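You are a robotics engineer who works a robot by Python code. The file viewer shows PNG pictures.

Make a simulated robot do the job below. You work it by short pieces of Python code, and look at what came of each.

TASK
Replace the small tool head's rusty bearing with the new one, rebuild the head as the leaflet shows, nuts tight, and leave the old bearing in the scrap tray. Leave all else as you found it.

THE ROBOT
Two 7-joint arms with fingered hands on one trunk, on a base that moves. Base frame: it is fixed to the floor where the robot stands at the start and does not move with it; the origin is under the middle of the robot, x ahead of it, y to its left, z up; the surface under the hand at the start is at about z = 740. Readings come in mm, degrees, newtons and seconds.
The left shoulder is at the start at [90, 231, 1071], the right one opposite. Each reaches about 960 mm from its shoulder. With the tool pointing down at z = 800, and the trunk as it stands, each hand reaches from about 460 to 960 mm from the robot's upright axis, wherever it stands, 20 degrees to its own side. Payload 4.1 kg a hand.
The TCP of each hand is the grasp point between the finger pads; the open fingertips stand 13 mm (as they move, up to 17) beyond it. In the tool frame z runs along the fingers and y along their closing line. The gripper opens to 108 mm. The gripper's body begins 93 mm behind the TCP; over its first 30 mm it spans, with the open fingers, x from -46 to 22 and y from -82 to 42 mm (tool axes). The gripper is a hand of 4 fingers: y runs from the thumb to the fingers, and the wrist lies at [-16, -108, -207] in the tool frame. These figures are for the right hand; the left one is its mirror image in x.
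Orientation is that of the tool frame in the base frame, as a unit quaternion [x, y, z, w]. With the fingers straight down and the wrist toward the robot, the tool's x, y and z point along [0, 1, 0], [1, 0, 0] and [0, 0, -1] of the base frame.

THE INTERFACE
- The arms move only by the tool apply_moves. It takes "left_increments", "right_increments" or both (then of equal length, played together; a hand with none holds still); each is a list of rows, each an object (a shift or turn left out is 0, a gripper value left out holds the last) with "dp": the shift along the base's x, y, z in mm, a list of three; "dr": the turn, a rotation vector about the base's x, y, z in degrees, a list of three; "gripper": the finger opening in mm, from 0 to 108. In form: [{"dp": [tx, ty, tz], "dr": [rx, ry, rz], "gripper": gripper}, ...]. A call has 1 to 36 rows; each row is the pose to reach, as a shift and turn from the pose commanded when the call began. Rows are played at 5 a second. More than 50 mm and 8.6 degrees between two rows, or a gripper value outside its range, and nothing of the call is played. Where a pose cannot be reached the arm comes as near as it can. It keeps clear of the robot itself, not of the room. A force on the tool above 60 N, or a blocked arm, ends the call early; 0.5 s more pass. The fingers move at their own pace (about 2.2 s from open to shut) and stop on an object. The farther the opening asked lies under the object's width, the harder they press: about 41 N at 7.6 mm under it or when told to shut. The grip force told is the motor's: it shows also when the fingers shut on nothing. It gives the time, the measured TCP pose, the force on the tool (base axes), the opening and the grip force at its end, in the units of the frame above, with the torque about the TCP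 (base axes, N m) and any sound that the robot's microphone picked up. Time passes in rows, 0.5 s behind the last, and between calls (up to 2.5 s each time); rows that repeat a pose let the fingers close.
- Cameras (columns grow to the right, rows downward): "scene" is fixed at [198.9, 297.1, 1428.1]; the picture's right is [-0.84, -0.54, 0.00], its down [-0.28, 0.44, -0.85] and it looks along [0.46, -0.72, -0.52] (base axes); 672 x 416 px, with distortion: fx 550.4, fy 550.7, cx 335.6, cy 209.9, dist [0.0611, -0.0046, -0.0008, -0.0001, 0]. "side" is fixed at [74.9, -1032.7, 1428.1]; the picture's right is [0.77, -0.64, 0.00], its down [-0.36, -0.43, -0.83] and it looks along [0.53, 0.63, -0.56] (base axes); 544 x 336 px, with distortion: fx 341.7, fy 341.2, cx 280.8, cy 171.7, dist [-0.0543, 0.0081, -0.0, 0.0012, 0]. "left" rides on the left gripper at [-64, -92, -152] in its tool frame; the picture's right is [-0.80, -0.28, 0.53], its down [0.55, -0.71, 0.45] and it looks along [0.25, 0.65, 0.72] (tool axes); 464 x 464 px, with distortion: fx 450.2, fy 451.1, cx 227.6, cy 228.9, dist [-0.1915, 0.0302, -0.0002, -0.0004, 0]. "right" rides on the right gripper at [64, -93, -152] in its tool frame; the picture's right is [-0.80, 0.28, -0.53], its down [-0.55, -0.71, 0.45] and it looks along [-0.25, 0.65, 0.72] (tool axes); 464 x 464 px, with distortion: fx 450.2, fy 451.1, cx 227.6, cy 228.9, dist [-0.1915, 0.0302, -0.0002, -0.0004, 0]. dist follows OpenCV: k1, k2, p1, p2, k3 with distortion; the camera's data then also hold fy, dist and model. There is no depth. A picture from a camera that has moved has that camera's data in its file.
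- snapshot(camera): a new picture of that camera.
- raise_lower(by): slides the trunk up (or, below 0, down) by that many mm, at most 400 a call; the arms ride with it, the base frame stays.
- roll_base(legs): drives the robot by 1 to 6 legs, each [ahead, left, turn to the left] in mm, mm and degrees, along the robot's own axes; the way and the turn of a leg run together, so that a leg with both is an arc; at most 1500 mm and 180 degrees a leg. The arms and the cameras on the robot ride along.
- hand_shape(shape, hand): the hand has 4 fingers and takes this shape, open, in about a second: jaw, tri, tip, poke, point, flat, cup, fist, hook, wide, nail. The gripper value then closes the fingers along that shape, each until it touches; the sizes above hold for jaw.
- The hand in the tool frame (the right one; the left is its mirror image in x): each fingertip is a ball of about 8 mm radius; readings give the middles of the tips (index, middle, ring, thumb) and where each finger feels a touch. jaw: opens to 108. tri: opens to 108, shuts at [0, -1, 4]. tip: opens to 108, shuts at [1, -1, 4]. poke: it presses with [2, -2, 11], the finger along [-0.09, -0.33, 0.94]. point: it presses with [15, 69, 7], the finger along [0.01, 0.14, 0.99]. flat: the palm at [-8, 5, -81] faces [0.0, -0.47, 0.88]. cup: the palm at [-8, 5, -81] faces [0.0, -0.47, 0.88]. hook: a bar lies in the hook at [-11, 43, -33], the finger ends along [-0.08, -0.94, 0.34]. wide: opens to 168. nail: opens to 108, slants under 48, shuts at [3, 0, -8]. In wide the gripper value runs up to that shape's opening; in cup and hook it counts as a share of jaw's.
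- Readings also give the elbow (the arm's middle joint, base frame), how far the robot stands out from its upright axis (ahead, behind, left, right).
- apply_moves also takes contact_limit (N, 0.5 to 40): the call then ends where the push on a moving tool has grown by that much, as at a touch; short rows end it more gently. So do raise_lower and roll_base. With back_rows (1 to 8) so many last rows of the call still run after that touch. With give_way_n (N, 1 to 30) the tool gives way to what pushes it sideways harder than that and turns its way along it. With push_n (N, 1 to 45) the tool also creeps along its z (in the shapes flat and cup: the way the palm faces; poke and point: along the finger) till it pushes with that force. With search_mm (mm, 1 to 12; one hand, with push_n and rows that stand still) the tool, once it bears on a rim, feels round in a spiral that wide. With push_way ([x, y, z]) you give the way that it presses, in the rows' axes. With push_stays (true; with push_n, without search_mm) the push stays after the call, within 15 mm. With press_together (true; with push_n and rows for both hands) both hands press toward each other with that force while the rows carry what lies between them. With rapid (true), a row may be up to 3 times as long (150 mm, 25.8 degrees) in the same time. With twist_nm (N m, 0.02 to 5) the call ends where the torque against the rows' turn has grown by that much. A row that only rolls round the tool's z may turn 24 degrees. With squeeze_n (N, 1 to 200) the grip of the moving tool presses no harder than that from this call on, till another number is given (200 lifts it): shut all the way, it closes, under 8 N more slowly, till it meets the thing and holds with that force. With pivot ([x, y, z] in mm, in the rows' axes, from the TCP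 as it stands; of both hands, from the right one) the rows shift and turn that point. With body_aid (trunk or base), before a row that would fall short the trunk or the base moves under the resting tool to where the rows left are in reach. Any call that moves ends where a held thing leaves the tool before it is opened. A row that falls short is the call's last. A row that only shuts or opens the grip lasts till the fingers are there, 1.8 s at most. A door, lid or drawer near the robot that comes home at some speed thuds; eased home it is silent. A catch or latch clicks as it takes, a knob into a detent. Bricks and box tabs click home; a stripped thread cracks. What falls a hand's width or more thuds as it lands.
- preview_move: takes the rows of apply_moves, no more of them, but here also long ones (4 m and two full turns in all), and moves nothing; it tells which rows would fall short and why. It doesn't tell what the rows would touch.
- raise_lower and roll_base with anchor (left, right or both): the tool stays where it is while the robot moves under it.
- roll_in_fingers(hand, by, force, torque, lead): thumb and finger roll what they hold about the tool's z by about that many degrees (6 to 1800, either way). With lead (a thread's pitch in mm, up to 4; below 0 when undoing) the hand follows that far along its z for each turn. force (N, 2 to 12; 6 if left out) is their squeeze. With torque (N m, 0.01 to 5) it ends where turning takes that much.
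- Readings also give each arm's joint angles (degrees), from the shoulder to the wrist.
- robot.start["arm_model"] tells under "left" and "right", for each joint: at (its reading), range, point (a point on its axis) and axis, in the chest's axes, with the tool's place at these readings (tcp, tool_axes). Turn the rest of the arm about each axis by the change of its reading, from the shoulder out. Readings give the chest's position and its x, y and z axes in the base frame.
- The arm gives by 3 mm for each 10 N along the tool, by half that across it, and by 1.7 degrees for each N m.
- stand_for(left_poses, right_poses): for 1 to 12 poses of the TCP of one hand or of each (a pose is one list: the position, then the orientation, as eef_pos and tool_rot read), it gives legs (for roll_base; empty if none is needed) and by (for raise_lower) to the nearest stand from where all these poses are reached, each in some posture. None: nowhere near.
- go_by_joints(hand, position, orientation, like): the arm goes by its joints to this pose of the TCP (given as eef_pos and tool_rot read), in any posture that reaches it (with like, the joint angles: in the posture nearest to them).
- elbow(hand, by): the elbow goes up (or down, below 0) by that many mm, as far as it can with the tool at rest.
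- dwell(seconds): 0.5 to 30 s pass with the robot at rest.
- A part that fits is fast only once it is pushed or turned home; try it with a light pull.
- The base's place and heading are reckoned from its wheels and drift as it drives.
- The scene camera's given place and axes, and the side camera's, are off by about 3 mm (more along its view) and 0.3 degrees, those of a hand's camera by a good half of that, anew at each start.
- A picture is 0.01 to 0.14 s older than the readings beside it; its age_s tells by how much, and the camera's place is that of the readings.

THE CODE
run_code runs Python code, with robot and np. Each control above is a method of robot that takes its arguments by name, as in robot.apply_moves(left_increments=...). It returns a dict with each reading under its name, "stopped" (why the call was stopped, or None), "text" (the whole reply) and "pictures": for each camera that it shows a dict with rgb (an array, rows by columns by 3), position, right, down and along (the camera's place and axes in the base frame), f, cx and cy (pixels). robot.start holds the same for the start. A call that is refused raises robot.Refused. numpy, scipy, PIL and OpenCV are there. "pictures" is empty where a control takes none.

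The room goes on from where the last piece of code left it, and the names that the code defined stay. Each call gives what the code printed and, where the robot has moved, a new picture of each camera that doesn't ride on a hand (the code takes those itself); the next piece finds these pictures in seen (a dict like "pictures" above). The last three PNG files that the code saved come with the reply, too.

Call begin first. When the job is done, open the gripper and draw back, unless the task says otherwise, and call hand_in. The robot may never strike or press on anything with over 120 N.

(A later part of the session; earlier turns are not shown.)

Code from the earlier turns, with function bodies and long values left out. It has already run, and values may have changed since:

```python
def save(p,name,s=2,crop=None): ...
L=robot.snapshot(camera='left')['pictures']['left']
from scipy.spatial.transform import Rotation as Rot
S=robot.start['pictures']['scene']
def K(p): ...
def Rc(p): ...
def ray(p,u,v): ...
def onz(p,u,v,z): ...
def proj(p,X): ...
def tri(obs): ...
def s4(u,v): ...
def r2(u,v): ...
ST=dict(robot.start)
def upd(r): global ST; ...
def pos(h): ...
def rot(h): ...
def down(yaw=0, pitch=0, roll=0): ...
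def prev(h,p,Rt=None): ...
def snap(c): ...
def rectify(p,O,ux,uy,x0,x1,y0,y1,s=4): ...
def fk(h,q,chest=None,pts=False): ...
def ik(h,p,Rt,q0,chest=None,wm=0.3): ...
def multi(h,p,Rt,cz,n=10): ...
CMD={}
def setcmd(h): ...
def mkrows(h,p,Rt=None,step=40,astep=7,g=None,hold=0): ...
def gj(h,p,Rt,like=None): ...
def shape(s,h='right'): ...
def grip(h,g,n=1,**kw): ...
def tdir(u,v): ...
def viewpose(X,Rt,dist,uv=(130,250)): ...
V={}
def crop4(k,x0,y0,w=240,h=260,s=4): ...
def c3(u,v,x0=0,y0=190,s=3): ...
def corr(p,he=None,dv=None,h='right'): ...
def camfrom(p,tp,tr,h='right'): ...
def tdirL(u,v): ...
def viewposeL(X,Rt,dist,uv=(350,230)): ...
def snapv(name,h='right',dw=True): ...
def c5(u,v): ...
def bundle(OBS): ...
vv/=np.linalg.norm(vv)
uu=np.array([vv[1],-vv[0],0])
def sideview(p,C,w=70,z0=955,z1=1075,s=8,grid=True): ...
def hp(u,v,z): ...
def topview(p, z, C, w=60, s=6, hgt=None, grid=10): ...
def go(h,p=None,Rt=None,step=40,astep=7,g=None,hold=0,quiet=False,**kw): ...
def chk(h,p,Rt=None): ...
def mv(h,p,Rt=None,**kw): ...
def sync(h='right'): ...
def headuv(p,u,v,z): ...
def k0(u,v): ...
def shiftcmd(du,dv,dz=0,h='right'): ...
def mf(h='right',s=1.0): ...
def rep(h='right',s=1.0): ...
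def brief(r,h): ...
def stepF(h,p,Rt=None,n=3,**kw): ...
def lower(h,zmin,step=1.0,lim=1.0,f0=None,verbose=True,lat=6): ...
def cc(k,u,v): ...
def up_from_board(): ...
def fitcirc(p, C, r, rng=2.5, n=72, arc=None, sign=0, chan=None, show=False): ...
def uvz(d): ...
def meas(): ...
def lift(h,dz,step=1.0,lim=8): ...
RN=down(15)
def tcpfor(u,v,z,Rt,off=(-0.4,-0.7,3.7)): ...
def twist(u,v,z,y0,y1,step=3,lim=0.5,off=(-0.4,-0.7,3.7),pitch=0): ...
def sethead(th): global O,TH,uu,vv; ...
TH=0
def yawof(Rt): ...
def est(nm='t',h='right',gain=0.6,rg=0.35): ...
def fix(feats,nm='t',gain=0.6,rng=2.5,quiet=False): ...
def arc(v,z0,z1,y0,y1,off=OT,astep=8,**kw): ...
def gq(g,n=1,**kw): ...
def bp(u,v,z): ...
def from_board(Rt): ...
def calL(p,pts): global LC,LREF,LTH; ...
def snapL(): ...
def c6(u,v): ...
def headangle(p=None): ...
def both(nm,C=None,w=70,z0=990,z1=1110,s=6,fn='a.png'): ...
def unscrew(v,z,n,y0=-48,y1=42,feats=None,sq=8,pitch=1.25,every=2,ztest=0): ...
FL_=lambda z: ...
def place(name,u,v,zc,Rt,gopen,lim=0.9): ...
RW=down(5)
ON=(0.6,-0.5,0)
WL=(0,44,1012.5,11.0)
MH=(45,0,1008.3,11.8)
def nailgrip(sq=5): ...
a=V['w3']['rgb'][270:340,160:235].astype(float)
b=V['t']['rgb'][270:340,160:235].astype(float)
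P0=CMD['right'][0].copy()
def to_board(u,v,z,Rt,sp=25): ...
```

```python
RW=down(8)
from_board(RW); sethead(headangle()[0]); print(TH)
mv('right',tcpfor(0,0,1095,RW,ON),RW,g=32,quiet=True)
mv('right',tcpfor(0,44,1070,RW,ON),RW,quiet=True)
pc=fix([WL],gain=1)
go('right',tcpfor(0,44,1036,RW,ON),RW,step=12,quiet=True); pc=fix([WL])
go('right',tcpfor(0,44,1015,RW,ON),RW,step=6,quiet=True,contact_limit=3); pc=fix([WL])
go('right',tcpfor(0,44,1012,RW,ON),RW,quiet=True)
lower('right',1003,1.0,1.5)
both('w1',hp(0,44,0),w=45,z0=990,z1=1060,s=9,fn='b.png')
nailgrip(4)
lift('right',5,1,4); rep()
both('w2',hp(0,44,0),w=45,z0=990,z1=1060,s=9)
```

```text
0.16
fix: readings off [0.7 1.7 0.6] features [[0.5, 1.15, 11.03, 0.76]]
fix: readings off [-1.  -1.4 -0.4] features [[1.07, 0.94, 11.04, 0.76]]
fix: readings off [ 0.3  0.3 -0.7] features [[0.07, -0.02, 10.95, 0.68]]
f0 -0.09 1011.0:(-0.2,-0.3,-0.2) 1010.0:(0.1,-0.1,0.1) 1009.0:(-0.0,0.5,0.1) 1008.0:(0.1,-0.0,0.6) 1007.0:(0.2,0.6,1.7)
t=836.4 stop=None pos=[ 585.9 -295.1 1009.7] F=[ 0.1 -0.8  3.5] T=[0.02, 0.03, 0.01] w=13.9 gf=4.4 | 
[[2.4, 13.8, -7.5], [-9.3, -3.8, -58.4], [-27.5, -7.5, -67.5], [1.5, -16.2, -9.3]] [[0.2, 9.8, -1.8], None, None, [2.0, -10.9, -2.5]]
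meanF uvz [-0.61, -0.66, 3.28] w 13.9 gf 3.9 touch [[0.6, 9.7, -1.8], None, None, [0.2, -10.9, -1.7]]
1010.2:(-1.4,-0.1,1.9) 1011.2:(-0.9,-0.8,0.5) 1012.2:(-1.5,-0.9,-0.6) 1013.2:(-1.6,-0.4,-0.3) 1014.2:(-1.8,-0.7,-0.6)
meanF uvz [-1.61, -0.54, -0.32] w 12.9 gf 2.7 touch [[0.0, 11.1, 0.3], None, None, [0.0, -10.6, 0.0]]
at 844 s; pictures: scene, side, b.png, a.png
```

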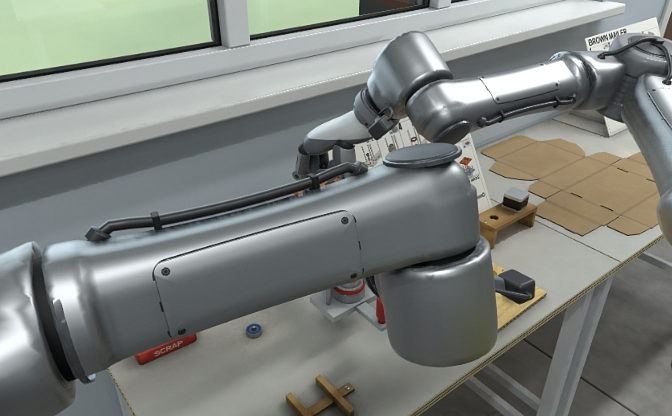

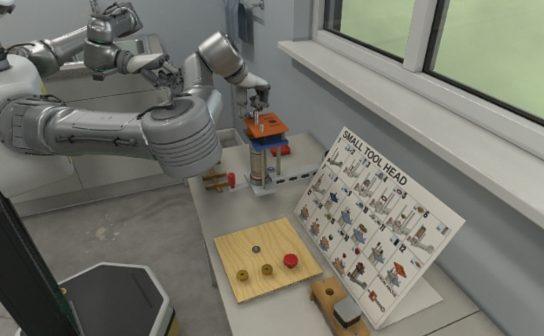

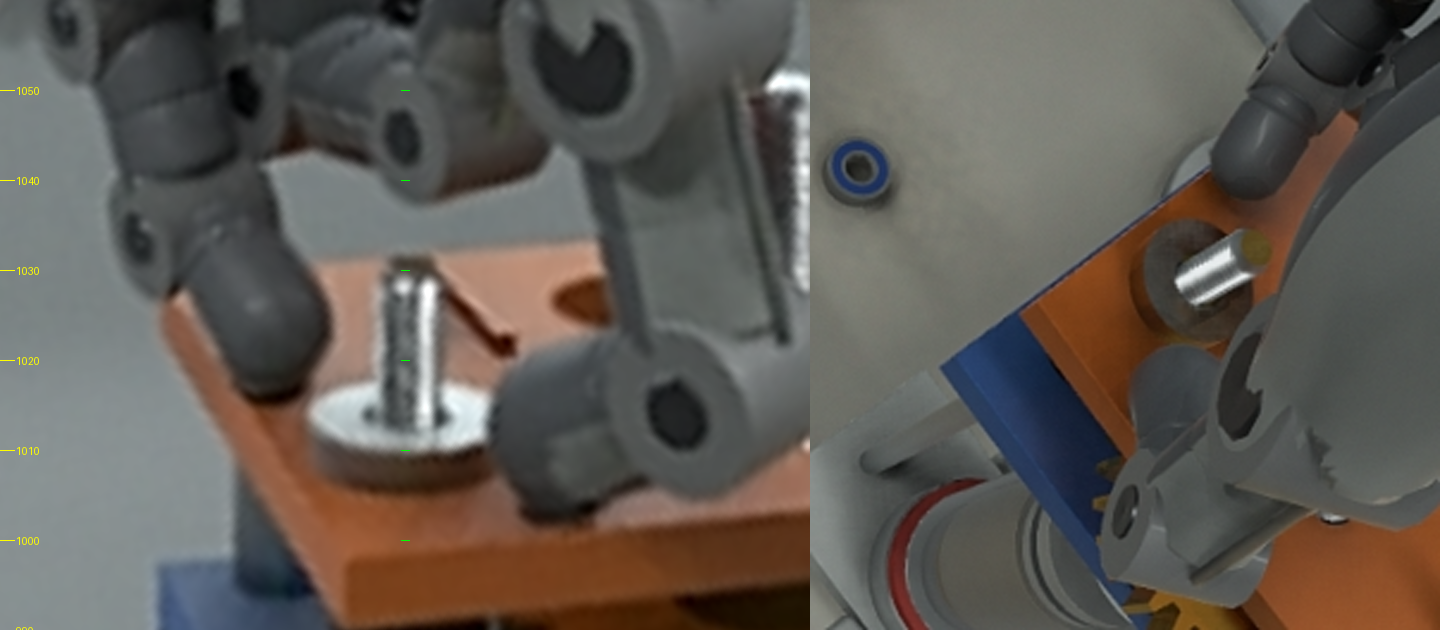

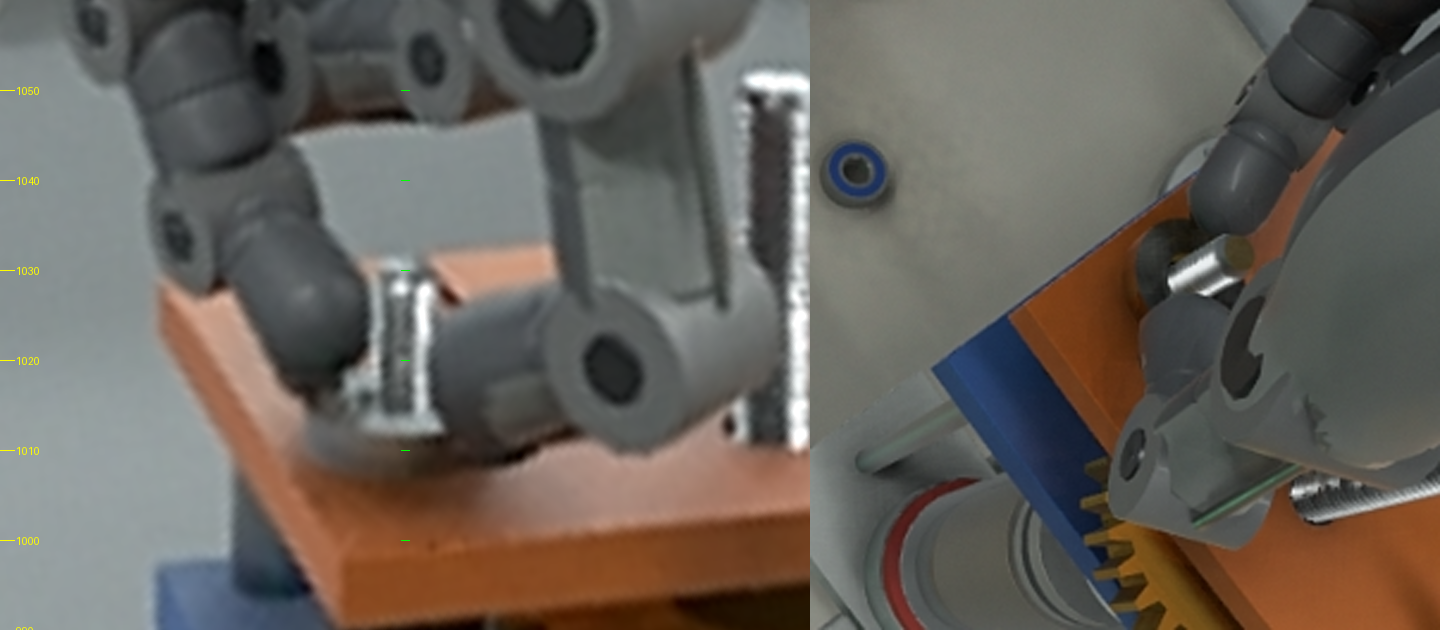

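```python
go('right',CMD['right'][0]-uu*1.4-vv*0.5,quiet=True); rep()
for i in range(4):
    go('right',CMD['right'][0]+[0,0,2.5],quiet=True); rep()
robot.dwell(seconds=3); rep()
both('w3',hp(0,44,0),w=45,z0=990,z1=1060,s=9); print(ST['right_fingertips'])
```

```text
meanF uvz [0.04, 0.01, -0.21] w 12.9 gf 2.9 touch [[-0.2, 11.0, -0.8], None, None, [0.0, -10.5, -0.5]]
meanF uvz [0.14, -0.33, -0.39] w 12.9 gf 2.7 touch [[-0.1, 10.8, -0.3], None, None, [-0.8, -10.0, -1.2]]
meanF uvz [-0.15, -0.11, -0.46] w 12.9 gf 3.4 touch [[-0.2, 10.5, -0.5], None, None, [-1.2, -10.4, -0.5]]
meanF uvz [0.24, -0.09, -0.33] w 12.9 gf 3.0 touch [[0.6, 11.3, 1.3], None, None, [-1.3, -10.9, -1.2]]
meanF uvz [-0.01, -0.04, 0.19] w 12.9 gf 2.4 touch [[0.1, 10.2, -0.8], None, None, [-0.9, -9.7, -1.7]]
meanF uvz [-0.28, 0.0, 0.09] w 12.9 gf 2.7 touch [[-0.3, 10.7, -0.3], None, None, [-1.4, -10.2, -0.9]]
[[1.6, 15.5, -6.6], [-9.2, -3.6, -58.3], [-27.0, -5.8, -67.3], [0.5, -14.5, -9.6]]
at 856 s; pictures: scene, side, a.png
```

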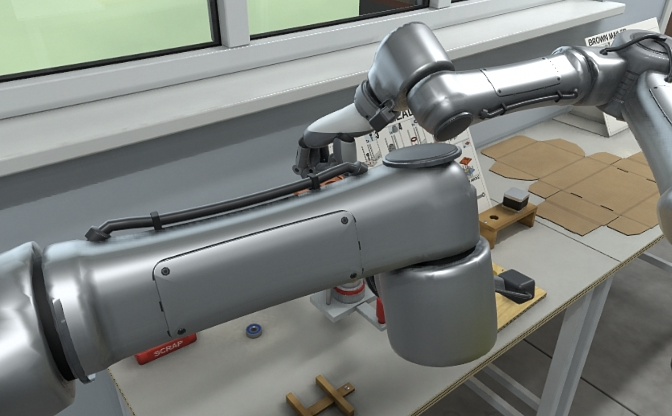

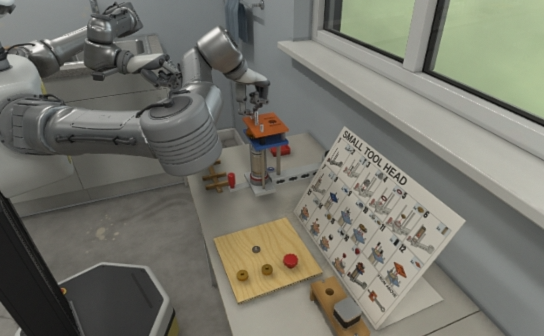

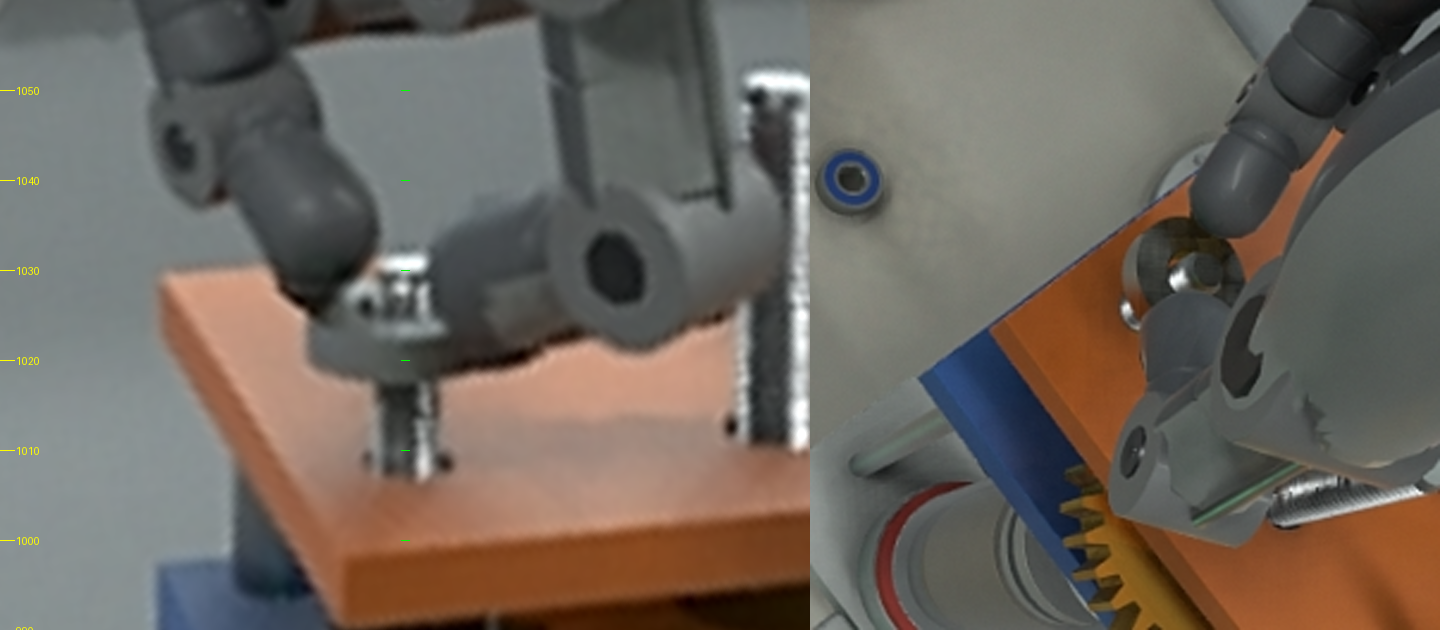

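```python
P0=CMD['right'][0].copy()
go('right',P0+[0,0,14],step=2,quiet=True,contact_limit=3); rep()
go('right',P0+[0,0,45],step=8,quiet=True); rep(); snapv('wL_held')
place('wL',-22,-205,756,RW,33,lim=1.5)
from_board(RN)
# trestle and new bearing from earlier views
ph=corr(V['m3']); 
def t2(u,v): return ((u+.5)/2-.5,(v+.5)/2-.5)
Lp=dict(L)
save(np.hstack([topview(corr(V['h72']),760,bp(-90,235,0),150,3,80,grid=20)]),'a.png',1)
save(np.vstack([topview(c,760,bp(-90,235,0),150,3,70,grid=20) for c in (corr(V['h110']),corr(V['m3']),Lp,S)]),'c.png',1)
```

```text
meanF uvz [-0.22, 0.13, 0.2] w 12.9 gf 3.0 touch [[0.4, 11.1, -0.9], None, None, [-0.7, -10.0, -1.1]]
meanF uvz [-0.33, 0.12, 0.09] w 13.8 gf 3.1 touch [[1.1, 10.3, -1.2], None, None, [2.7, -11.5, 0.1]]
f0 -0.09 759.2:(0.2,0.2,-0.4) 758.2:(-0.4,0.1,0.1) 757.2:(-0.2,0.3,-0.4) 756.2:(0.2,-0.2,-0.2) 755.2:(-0.0,-0.2,0.1) 754.2:(0.1,-0.1,0.3) 753.2:(0.7,-0.1,2.4)
at 885 s; pictures: scene, side, b.png, a.png, c.png
```

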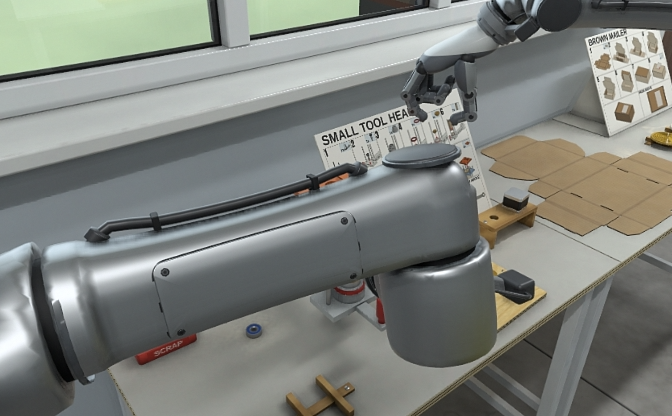

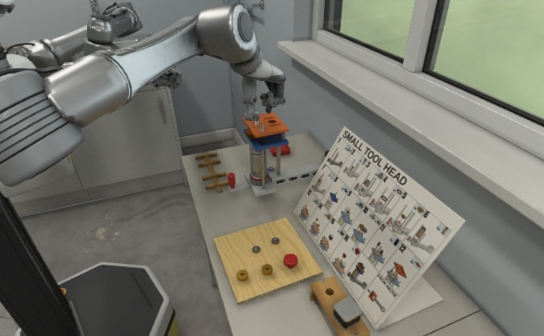

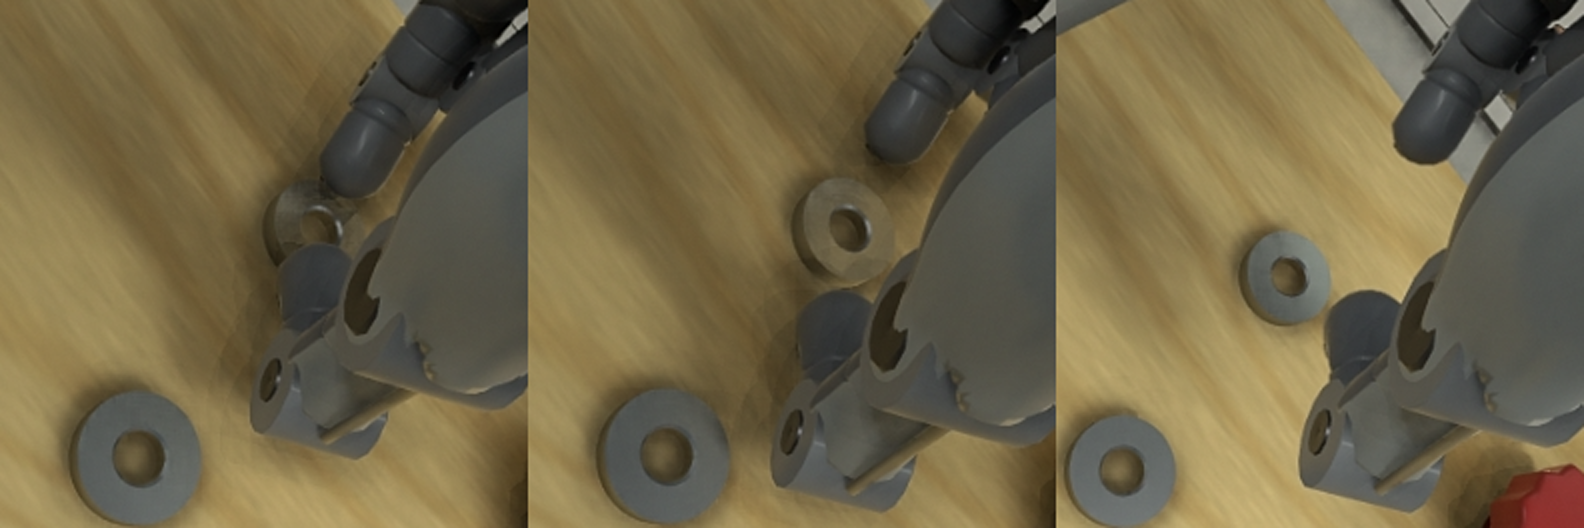

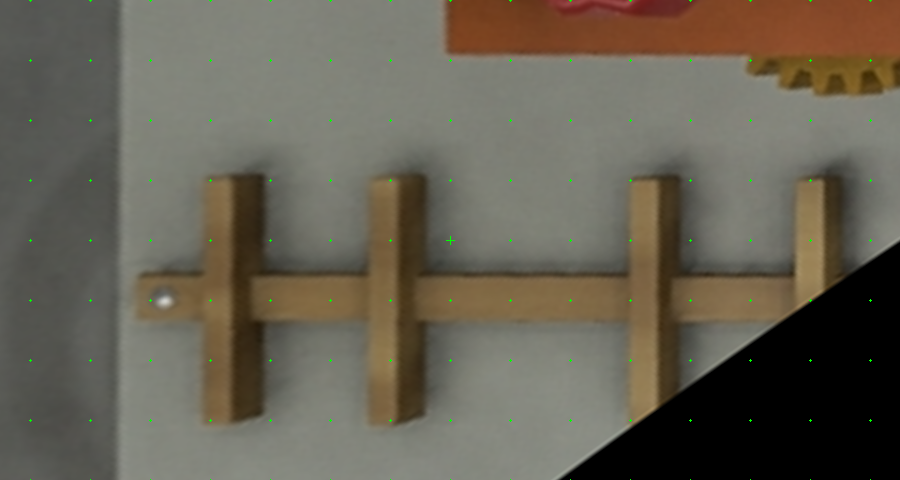

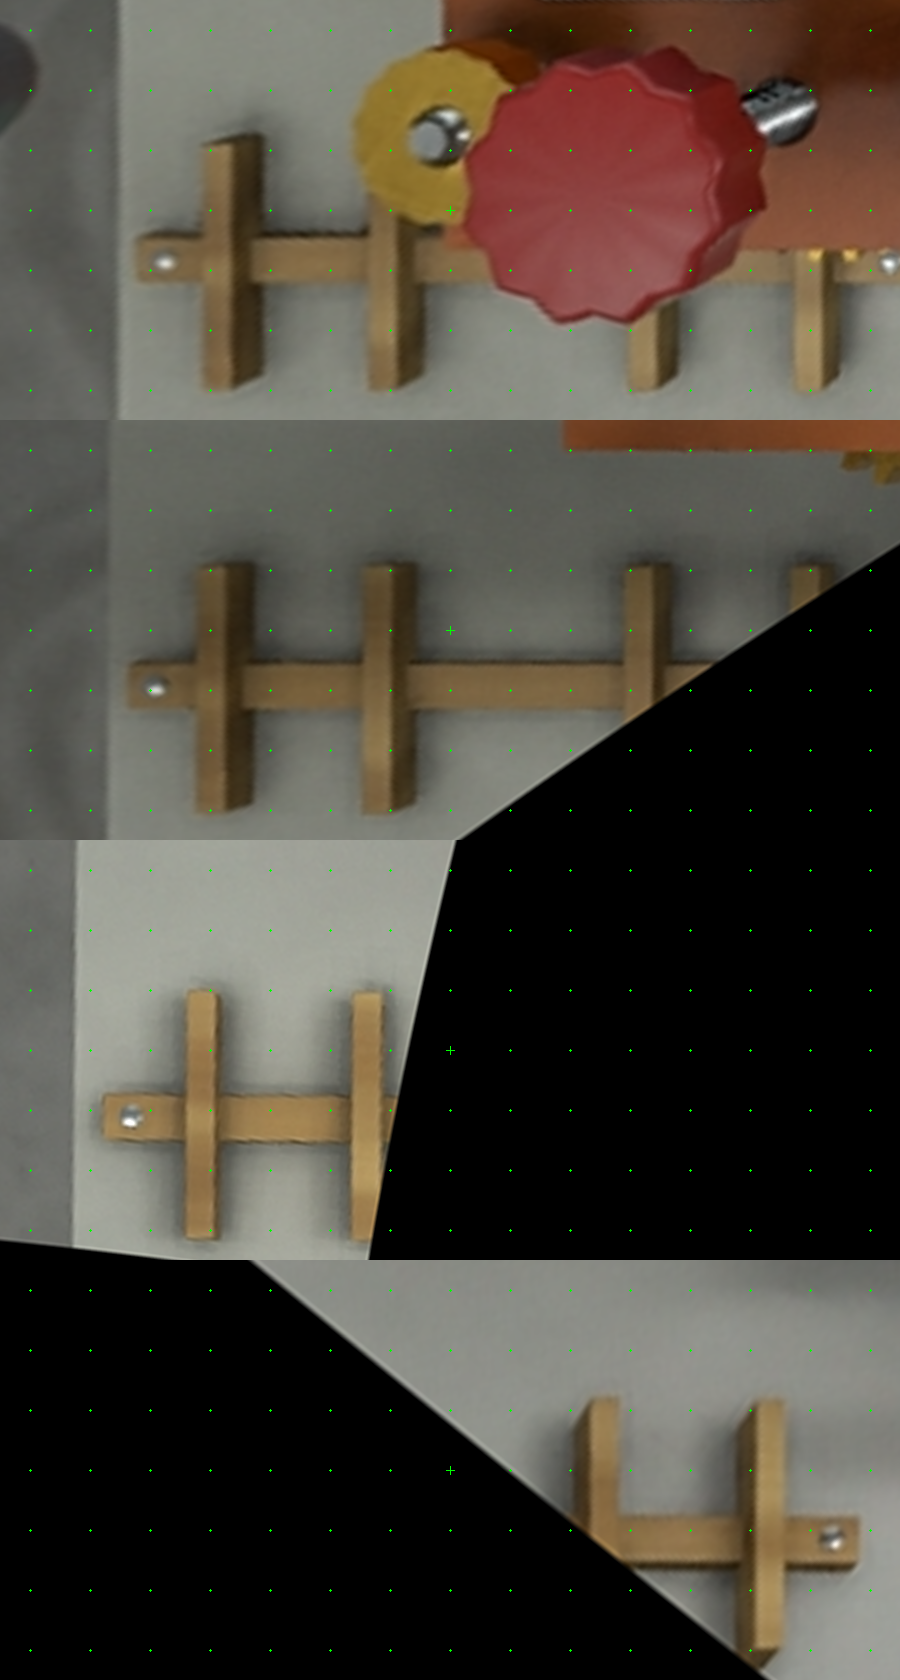

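```python
sethead(headangle()[0]); print(TH)
def Rhead(dy=0): return down(np.degrees(np.arctan2(uu[1],uu[0]))+dy)
shape('jaw')
OP=(-8,0.3,3.1)
RP=Rhead()
mv('right',tcpfor(23.7,0,1085,RP,OP),RP,g=108,hold=2)
SR=(0,-44,1029.6,2.95);SL=(0,44,1029.6,2.95)
pc=fix([MH,SR,SL],gain=1,rng=1.8)
save(np.hstack([topview(pc,1008,hp(23.7,0,0),70,6)]),'b.png',1)
both('p0',hp(23.7,0,0),w=90,z0=960,z1=1120,s=5); print(ST['right_fingertips'])
```

```text
0.18
jaw 102.5 [[7.0, 59.8, 3.8], [-10.2, 56.8, 5.8], [-28.2, 56.0, 1.0], [-7.2, -60.0, 2.2]] None
t=887.7 stop=None pos=[ 597.1 -333.2 1088. ] F=[ 0.1 -0.1 -0.4] T=[-0.01, 0.0, 0.0] w=104.7 gf=0.0 | 
   err [ 2.1  2.1 -0.1] [-0.3  0.1 -0. ] q [ 79  84 -55 127  73 -91  79]
fix: readings off [ 0.9  2.5 -0.3] features [[0.32, 2.49, 11.75, 0.94], [0.56, 1.21, 2.78, 0.56], [-0.41, 1.91, 3.66, 0.86]]
[[7.9, 58.1, 6.1], [-10.5, 61.7, 3.9], [-27.6, 61.9, 0.6], [-7.5, -60.2, 2.1]]
at 889 s; pictures: scene, side, b.png, a.png
```

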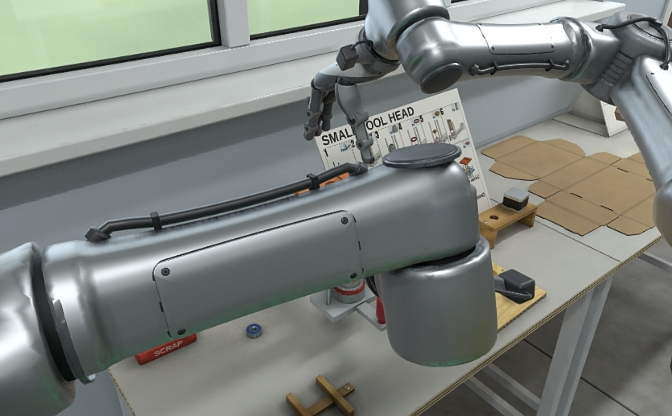

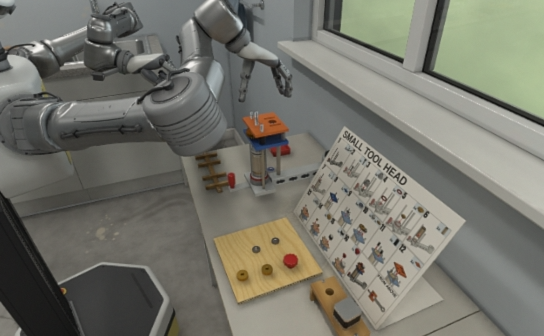

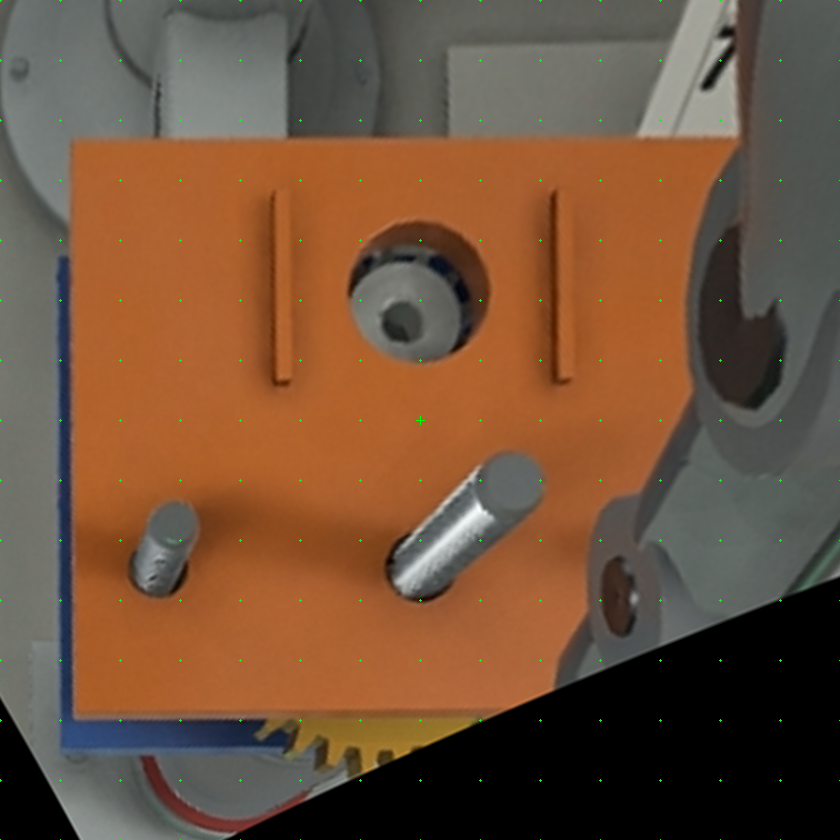

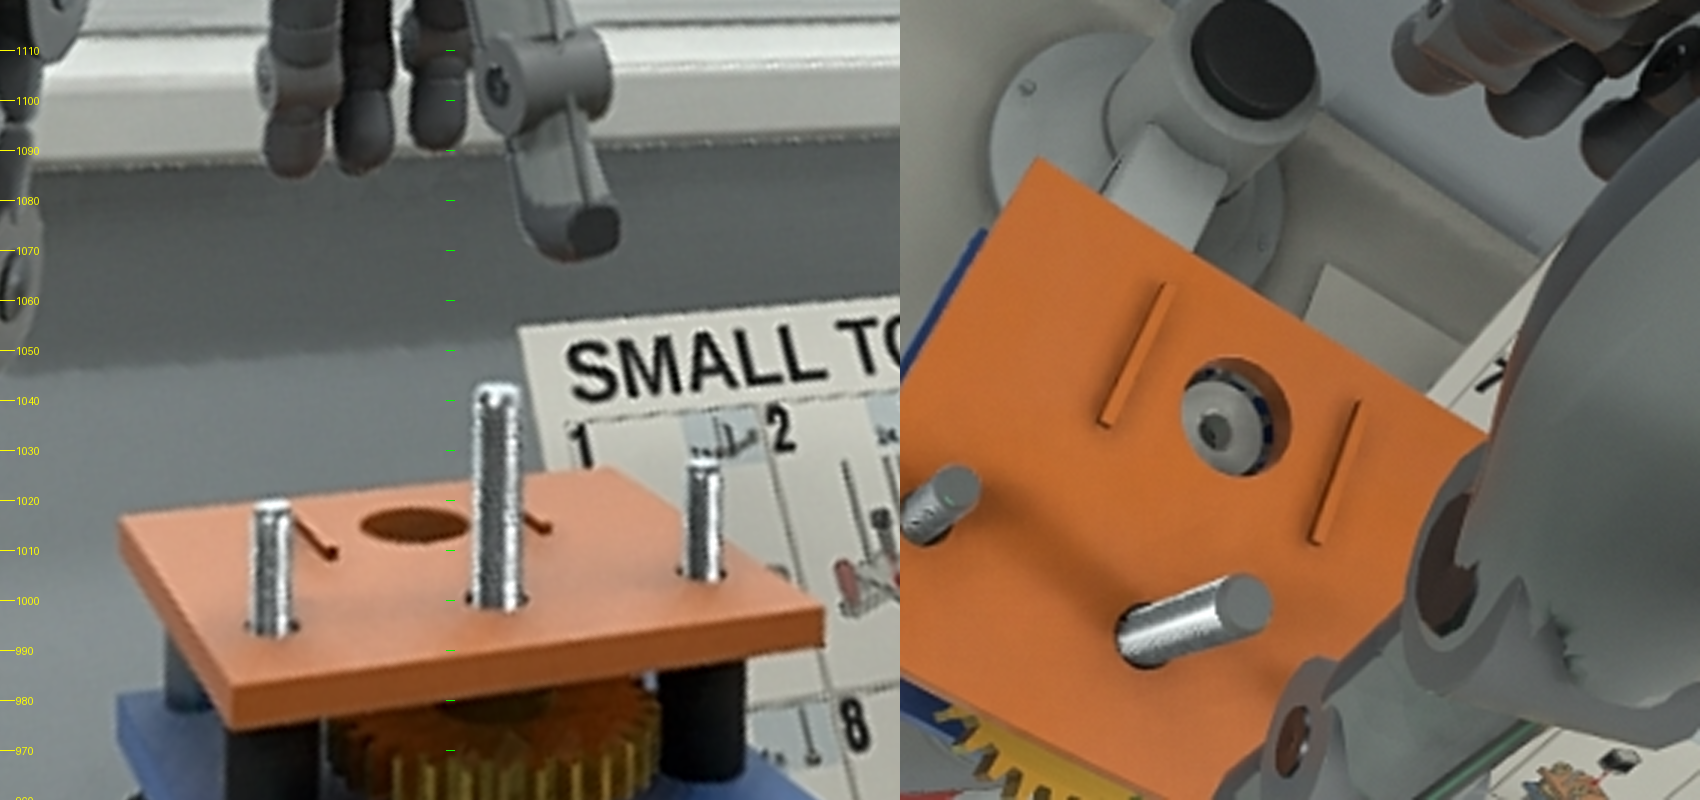

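```python
OP=(-8,0.0,3.1); PU=22.9
go('right',tcpfor(PU,0,1045,RP,OP),RP,g=108,step=10,hold=4,quiet=True); pc=fix([MH,SL],rng=1.8); print(ST['right_fingertips'])
go('right',tcpfor(PU,0,1024,RP,OP),RP,step=6,quiet=True); pc=fix([MH],rng=1.8)
go('right',tcpfor(PU,0,1022,RP,OP),RP,step=6,quiet=True)
go('right',tcpfor(PU,0,1004,RP,OP),RP,step=3,contact_limit=2); pc=fix([MH],rng=1.8)
go('right',tcpfor(PU,0,1004,RP,OP),RP,quiet=True); rep()
both('p1',hp(23.7,0,0),w=90,z0=960,z1=1100,s=6); print(ST['right_fingertips'])
```

```text
fix: readings off [-0.2  0.9  0.4] features [[0.55, 2.03, 11.7, 0.99], [-0.17, 1.44, 3.71, 0.92]]
[[7.9, 58.1, 6.1], [-10.5, 61.7, 3.9], [-27.6, 61.9, 0.6], [-7.5, -60.2, 2.1]]
fix: readings off [0.5 1.5 0.4] features [[0.81, -0.17, 11.76, 0.9]]
t=894.6 stop=None pos=[ 596.1 -334.8 1006.9] F=[ 0.3  1.6 -0.3] T=[0.0, -0.02, -0.02] w=104.7 gf=0.2 | 
   err [ 1.6  0.4 -0.2] [ 0.2  0.1 -0. ] q [ 70  84 -58 131  63 -85  84]
fix: readings off [1.3 1.2 0.3] features [[0.71, 0.41, 11.7, 0.72]]
meanF uvz [0.02, 0.03, 0.09] w 104.7 gf 0.1 touch None
[[7.9, 58.1, 6.1], [-10.5, 61.7, 3.9], [-27.6, 61.9, 0.6], [-7.5, -60.2, 2.1]]
at 897 s; pictures: scene, side, a.png
```

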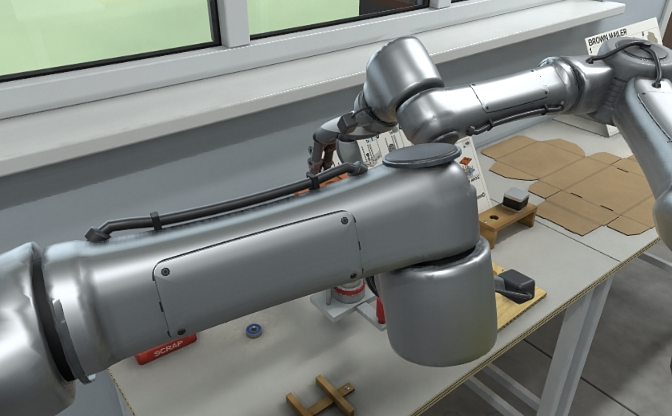

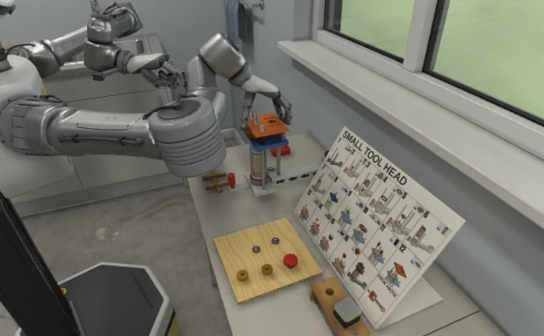

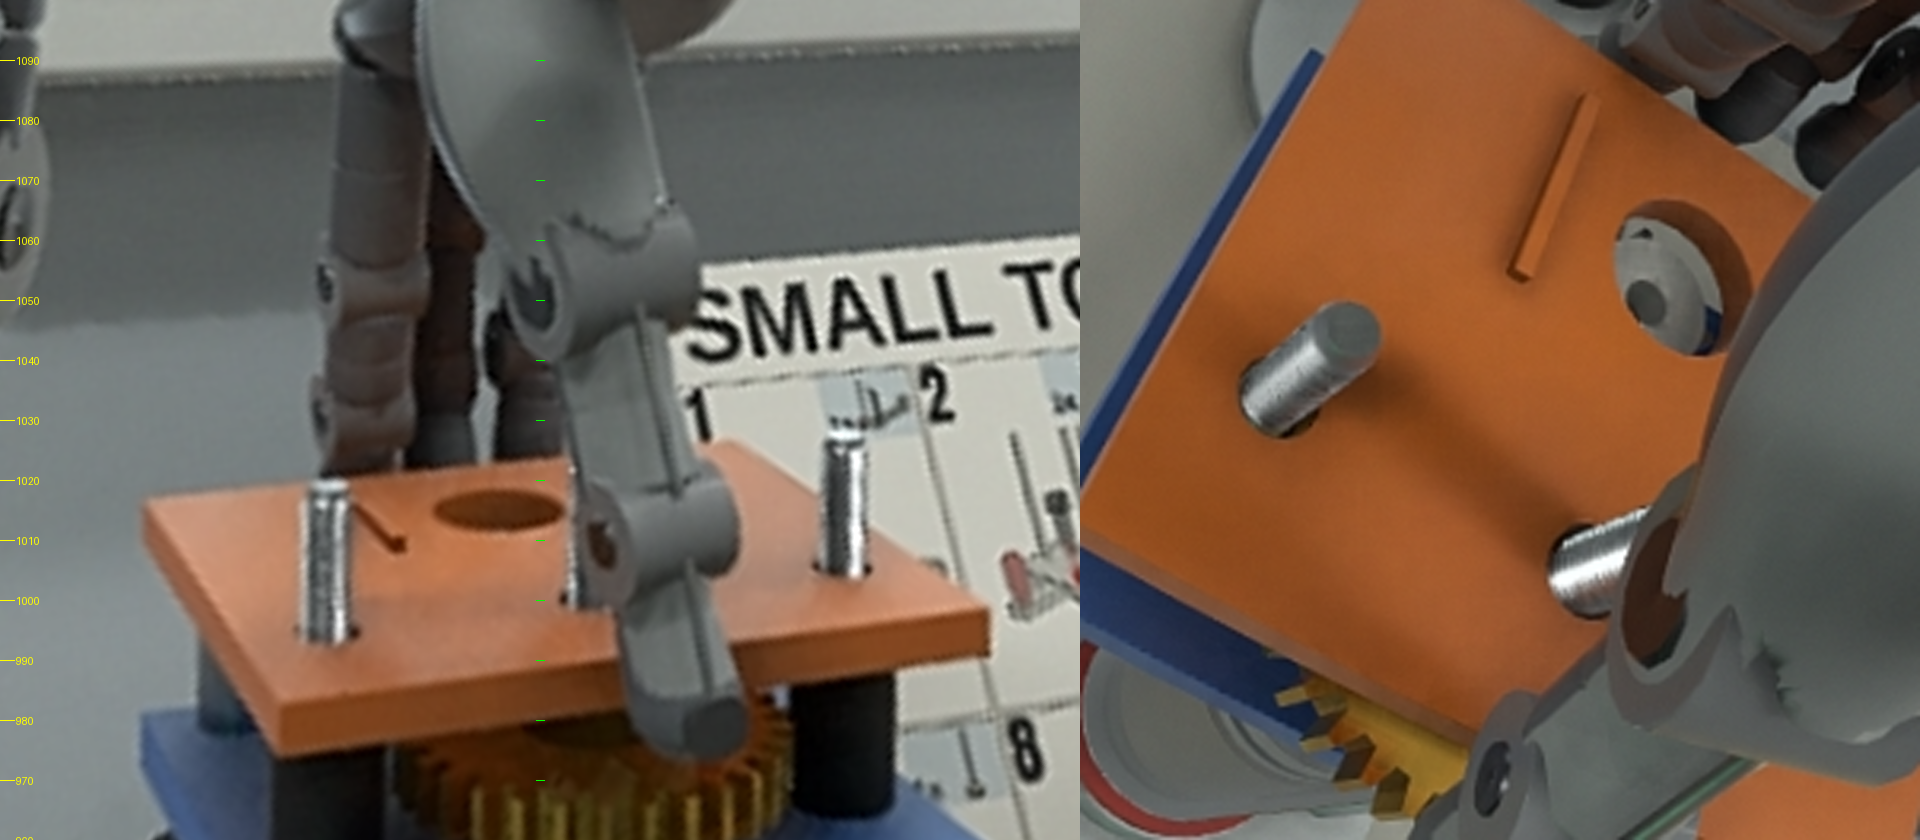

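```python
grip('right',0,3,squeeze_n=18); rep(); snapv('plate_grip')
lift('right',4,1,6); rep()
both('p2',hp(23.7,0,0),w=90,z0=960,z1=1100,s=6); print(ST['right_fingertips'],ST['right_wrist_torque'])
```

```text
grip->0: w=93.8 gf=18.2 F=[-0.3, -0.7, 0.2] tips=[[7.9, 52.4, 3.6], [-9.8, 52.3, 4.1], [-28.3, 53.4, 0.0], [-5.6, -53.7, 3.2]] {'right_touch': [[7.8, 48.1, 4.7], [-9.7, 48.4, 3.7], [-28.0, 46.6, -0.1], [-5.1, -48.4, 1.4]]}
meanF uvz [-0.41, -0.78, -0.11] w 93.9 gf 18.1 touch [[9.1, 46.6, 3.0], [-10.2, 47.3, 4.4], [-27.9, 47.3, 0.1], [-6.2, -49.0, 1.5]]
1008.1:(0.2,-0.1,-0.4) 1009.1:(2.0,-0.3,-1.2) 1010.1:(1.4,-0.8,-0.9) 1011.1:(1.8,0.1,-2.6)
meanF uvz [2.22, 0.14, -2.63] w 93.5 gf 17.9 touch [[8.7, 46.6, 4.6], [-9.4, 48.5, 4.2], [-27.7, 46.9, 0.5], [-5.6, -48.5, 0.7]]
[[9.4, 52.6, 5.0], [-9.0, 52.7, 4.0], [-27.4, 52.8, 0.0], [-5.6, -53.7, 3.2]] [0.0, -0.03, -0.1]
at 906 s; pictures: scene, side, a.png
```

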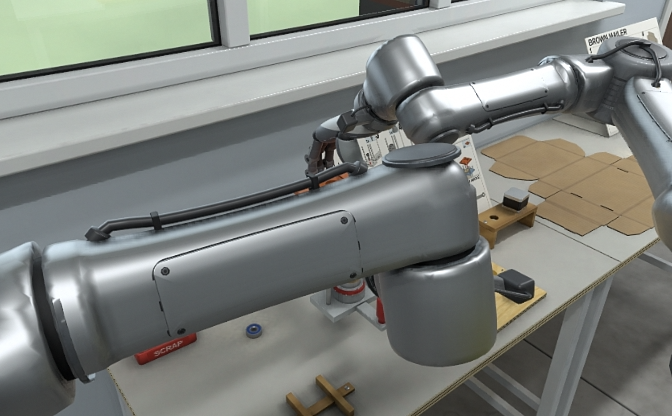

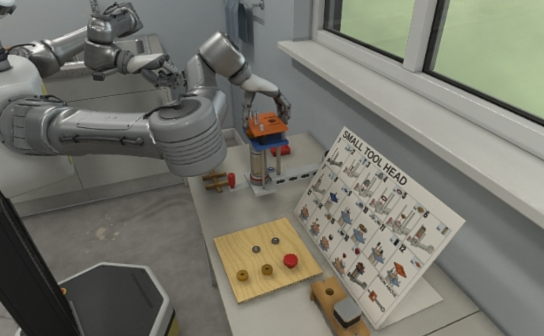

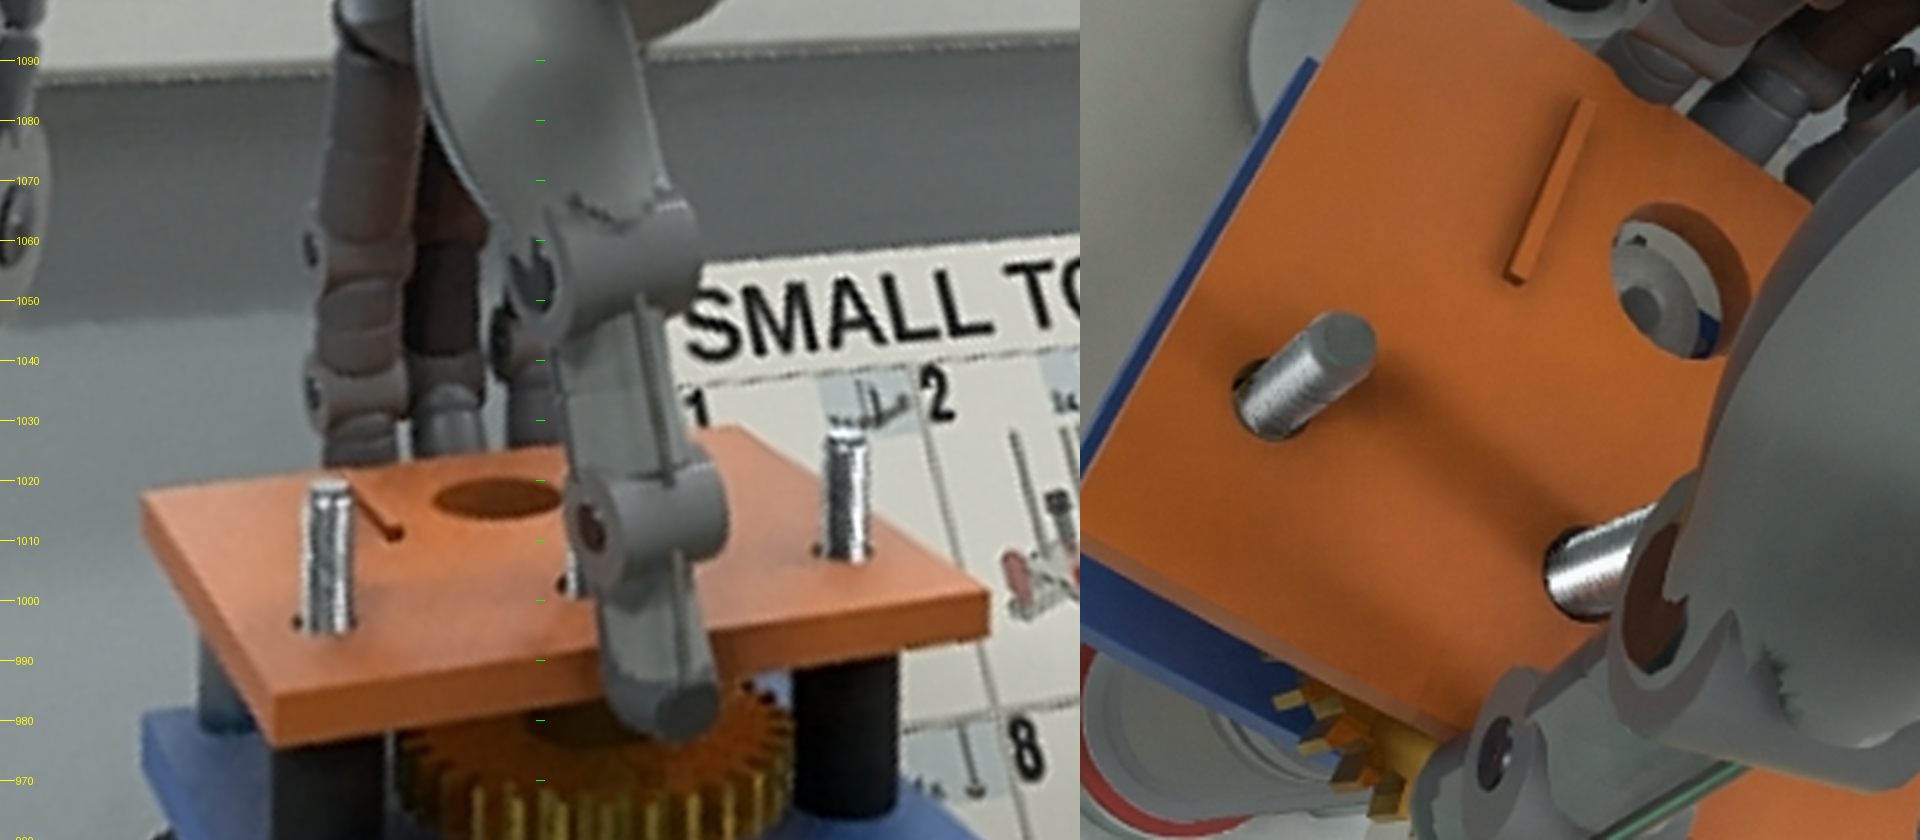

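```python
def comply(dz,step=1.5,k=0.25,kt=0,h='right',lim=8,stopF=None,f0=0,dead=0.4):
    z1=CMD[h][0][2]+dz; log=[]; f=uvz(mf(h,0.5)); sg=np.sign(dz)
    while sg*(z1-CMD[h][0][2])>1e-6:
        p,Rq=CMD[h]; T=ST[h+'_wrist_torque'][2]
        lat=np.hypot(f[0],f[1]); c=np.clip(k*f[:2],-0.8,0.8) if lat>dead else np.zeros(2)
        p=p+uu*c[0]+vv*c[1]; p[2]+=sg*min(step if lat<2 else step/3,abs(z1-p[2]))
        if kt and abs(T)>0.045: Rq=Rot.from_euler('z',np.clip(kt*T,-0.4,0.4),degrees=True)*Rq
        f=stepF(h,p,Rq,n=1); log.append(f"{p[2]:.1f}:{np.round(f,1).tolist()}"+(f"T{ST[h+'_wrist_torque'][2]}" if kt else ''))
        if np.linalg.norm(f)>lim: log.append('LIMIT'); break
        if stopF is not None and f[2]-f0>stopF: log.append('CONTACT'); break
    print(' '.join(log)); return f
comply(26,2,0.25,3)
both('p3',hp(23.7,0,0),w=90,z0=960,z1=1100,s=6); print(ST['right_touch'],uvz(CMD['right'][0]-tcpfor(PU,0,1004,RP,OP)),yawof(CMD['right'][1])-yawof(RP))
```

```text
1013.1:[0.3, -0.1, -2.6]T0.0 1015.1:[1.1, 0.2, -2.0]T-0.06 1017.1:[0.1, -0.6, -2.5]T0.02 1019.1:[0.1, -1.2, -2.5]T0.02 1021.1:[-0.1, 0.1, -2.2]T0.01 1023.1:[0.6, 0.0, -2.0]T-0.05 1025.1:[0.9, 0.2, -2.5]T-0.01 1027.1:[0.1, 0.0, -2.2]T-0.02 1029.1:[0.5, 0.0, -3.0]T0.01 1031.1:[-0.1, -0.1, -2.0]T-0.02 1033.1:[-0.2, -0.5, -2.3]T0.01 1035.1:[0.1, 0.2, -2.4]T-0.01 1037.1:[-0.0, -0.3, -1.8]T0.0
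[[9.0, 47.2, 5.2], [-8.8, 47.3, 3.5], [-26.6, 47.0, 0.0], [-5.5, -49.6, 1.0]] [ 1.2 -0.4 30. ] -0.629999999999999
at 923 s; pictures: scene, side, a.png
```

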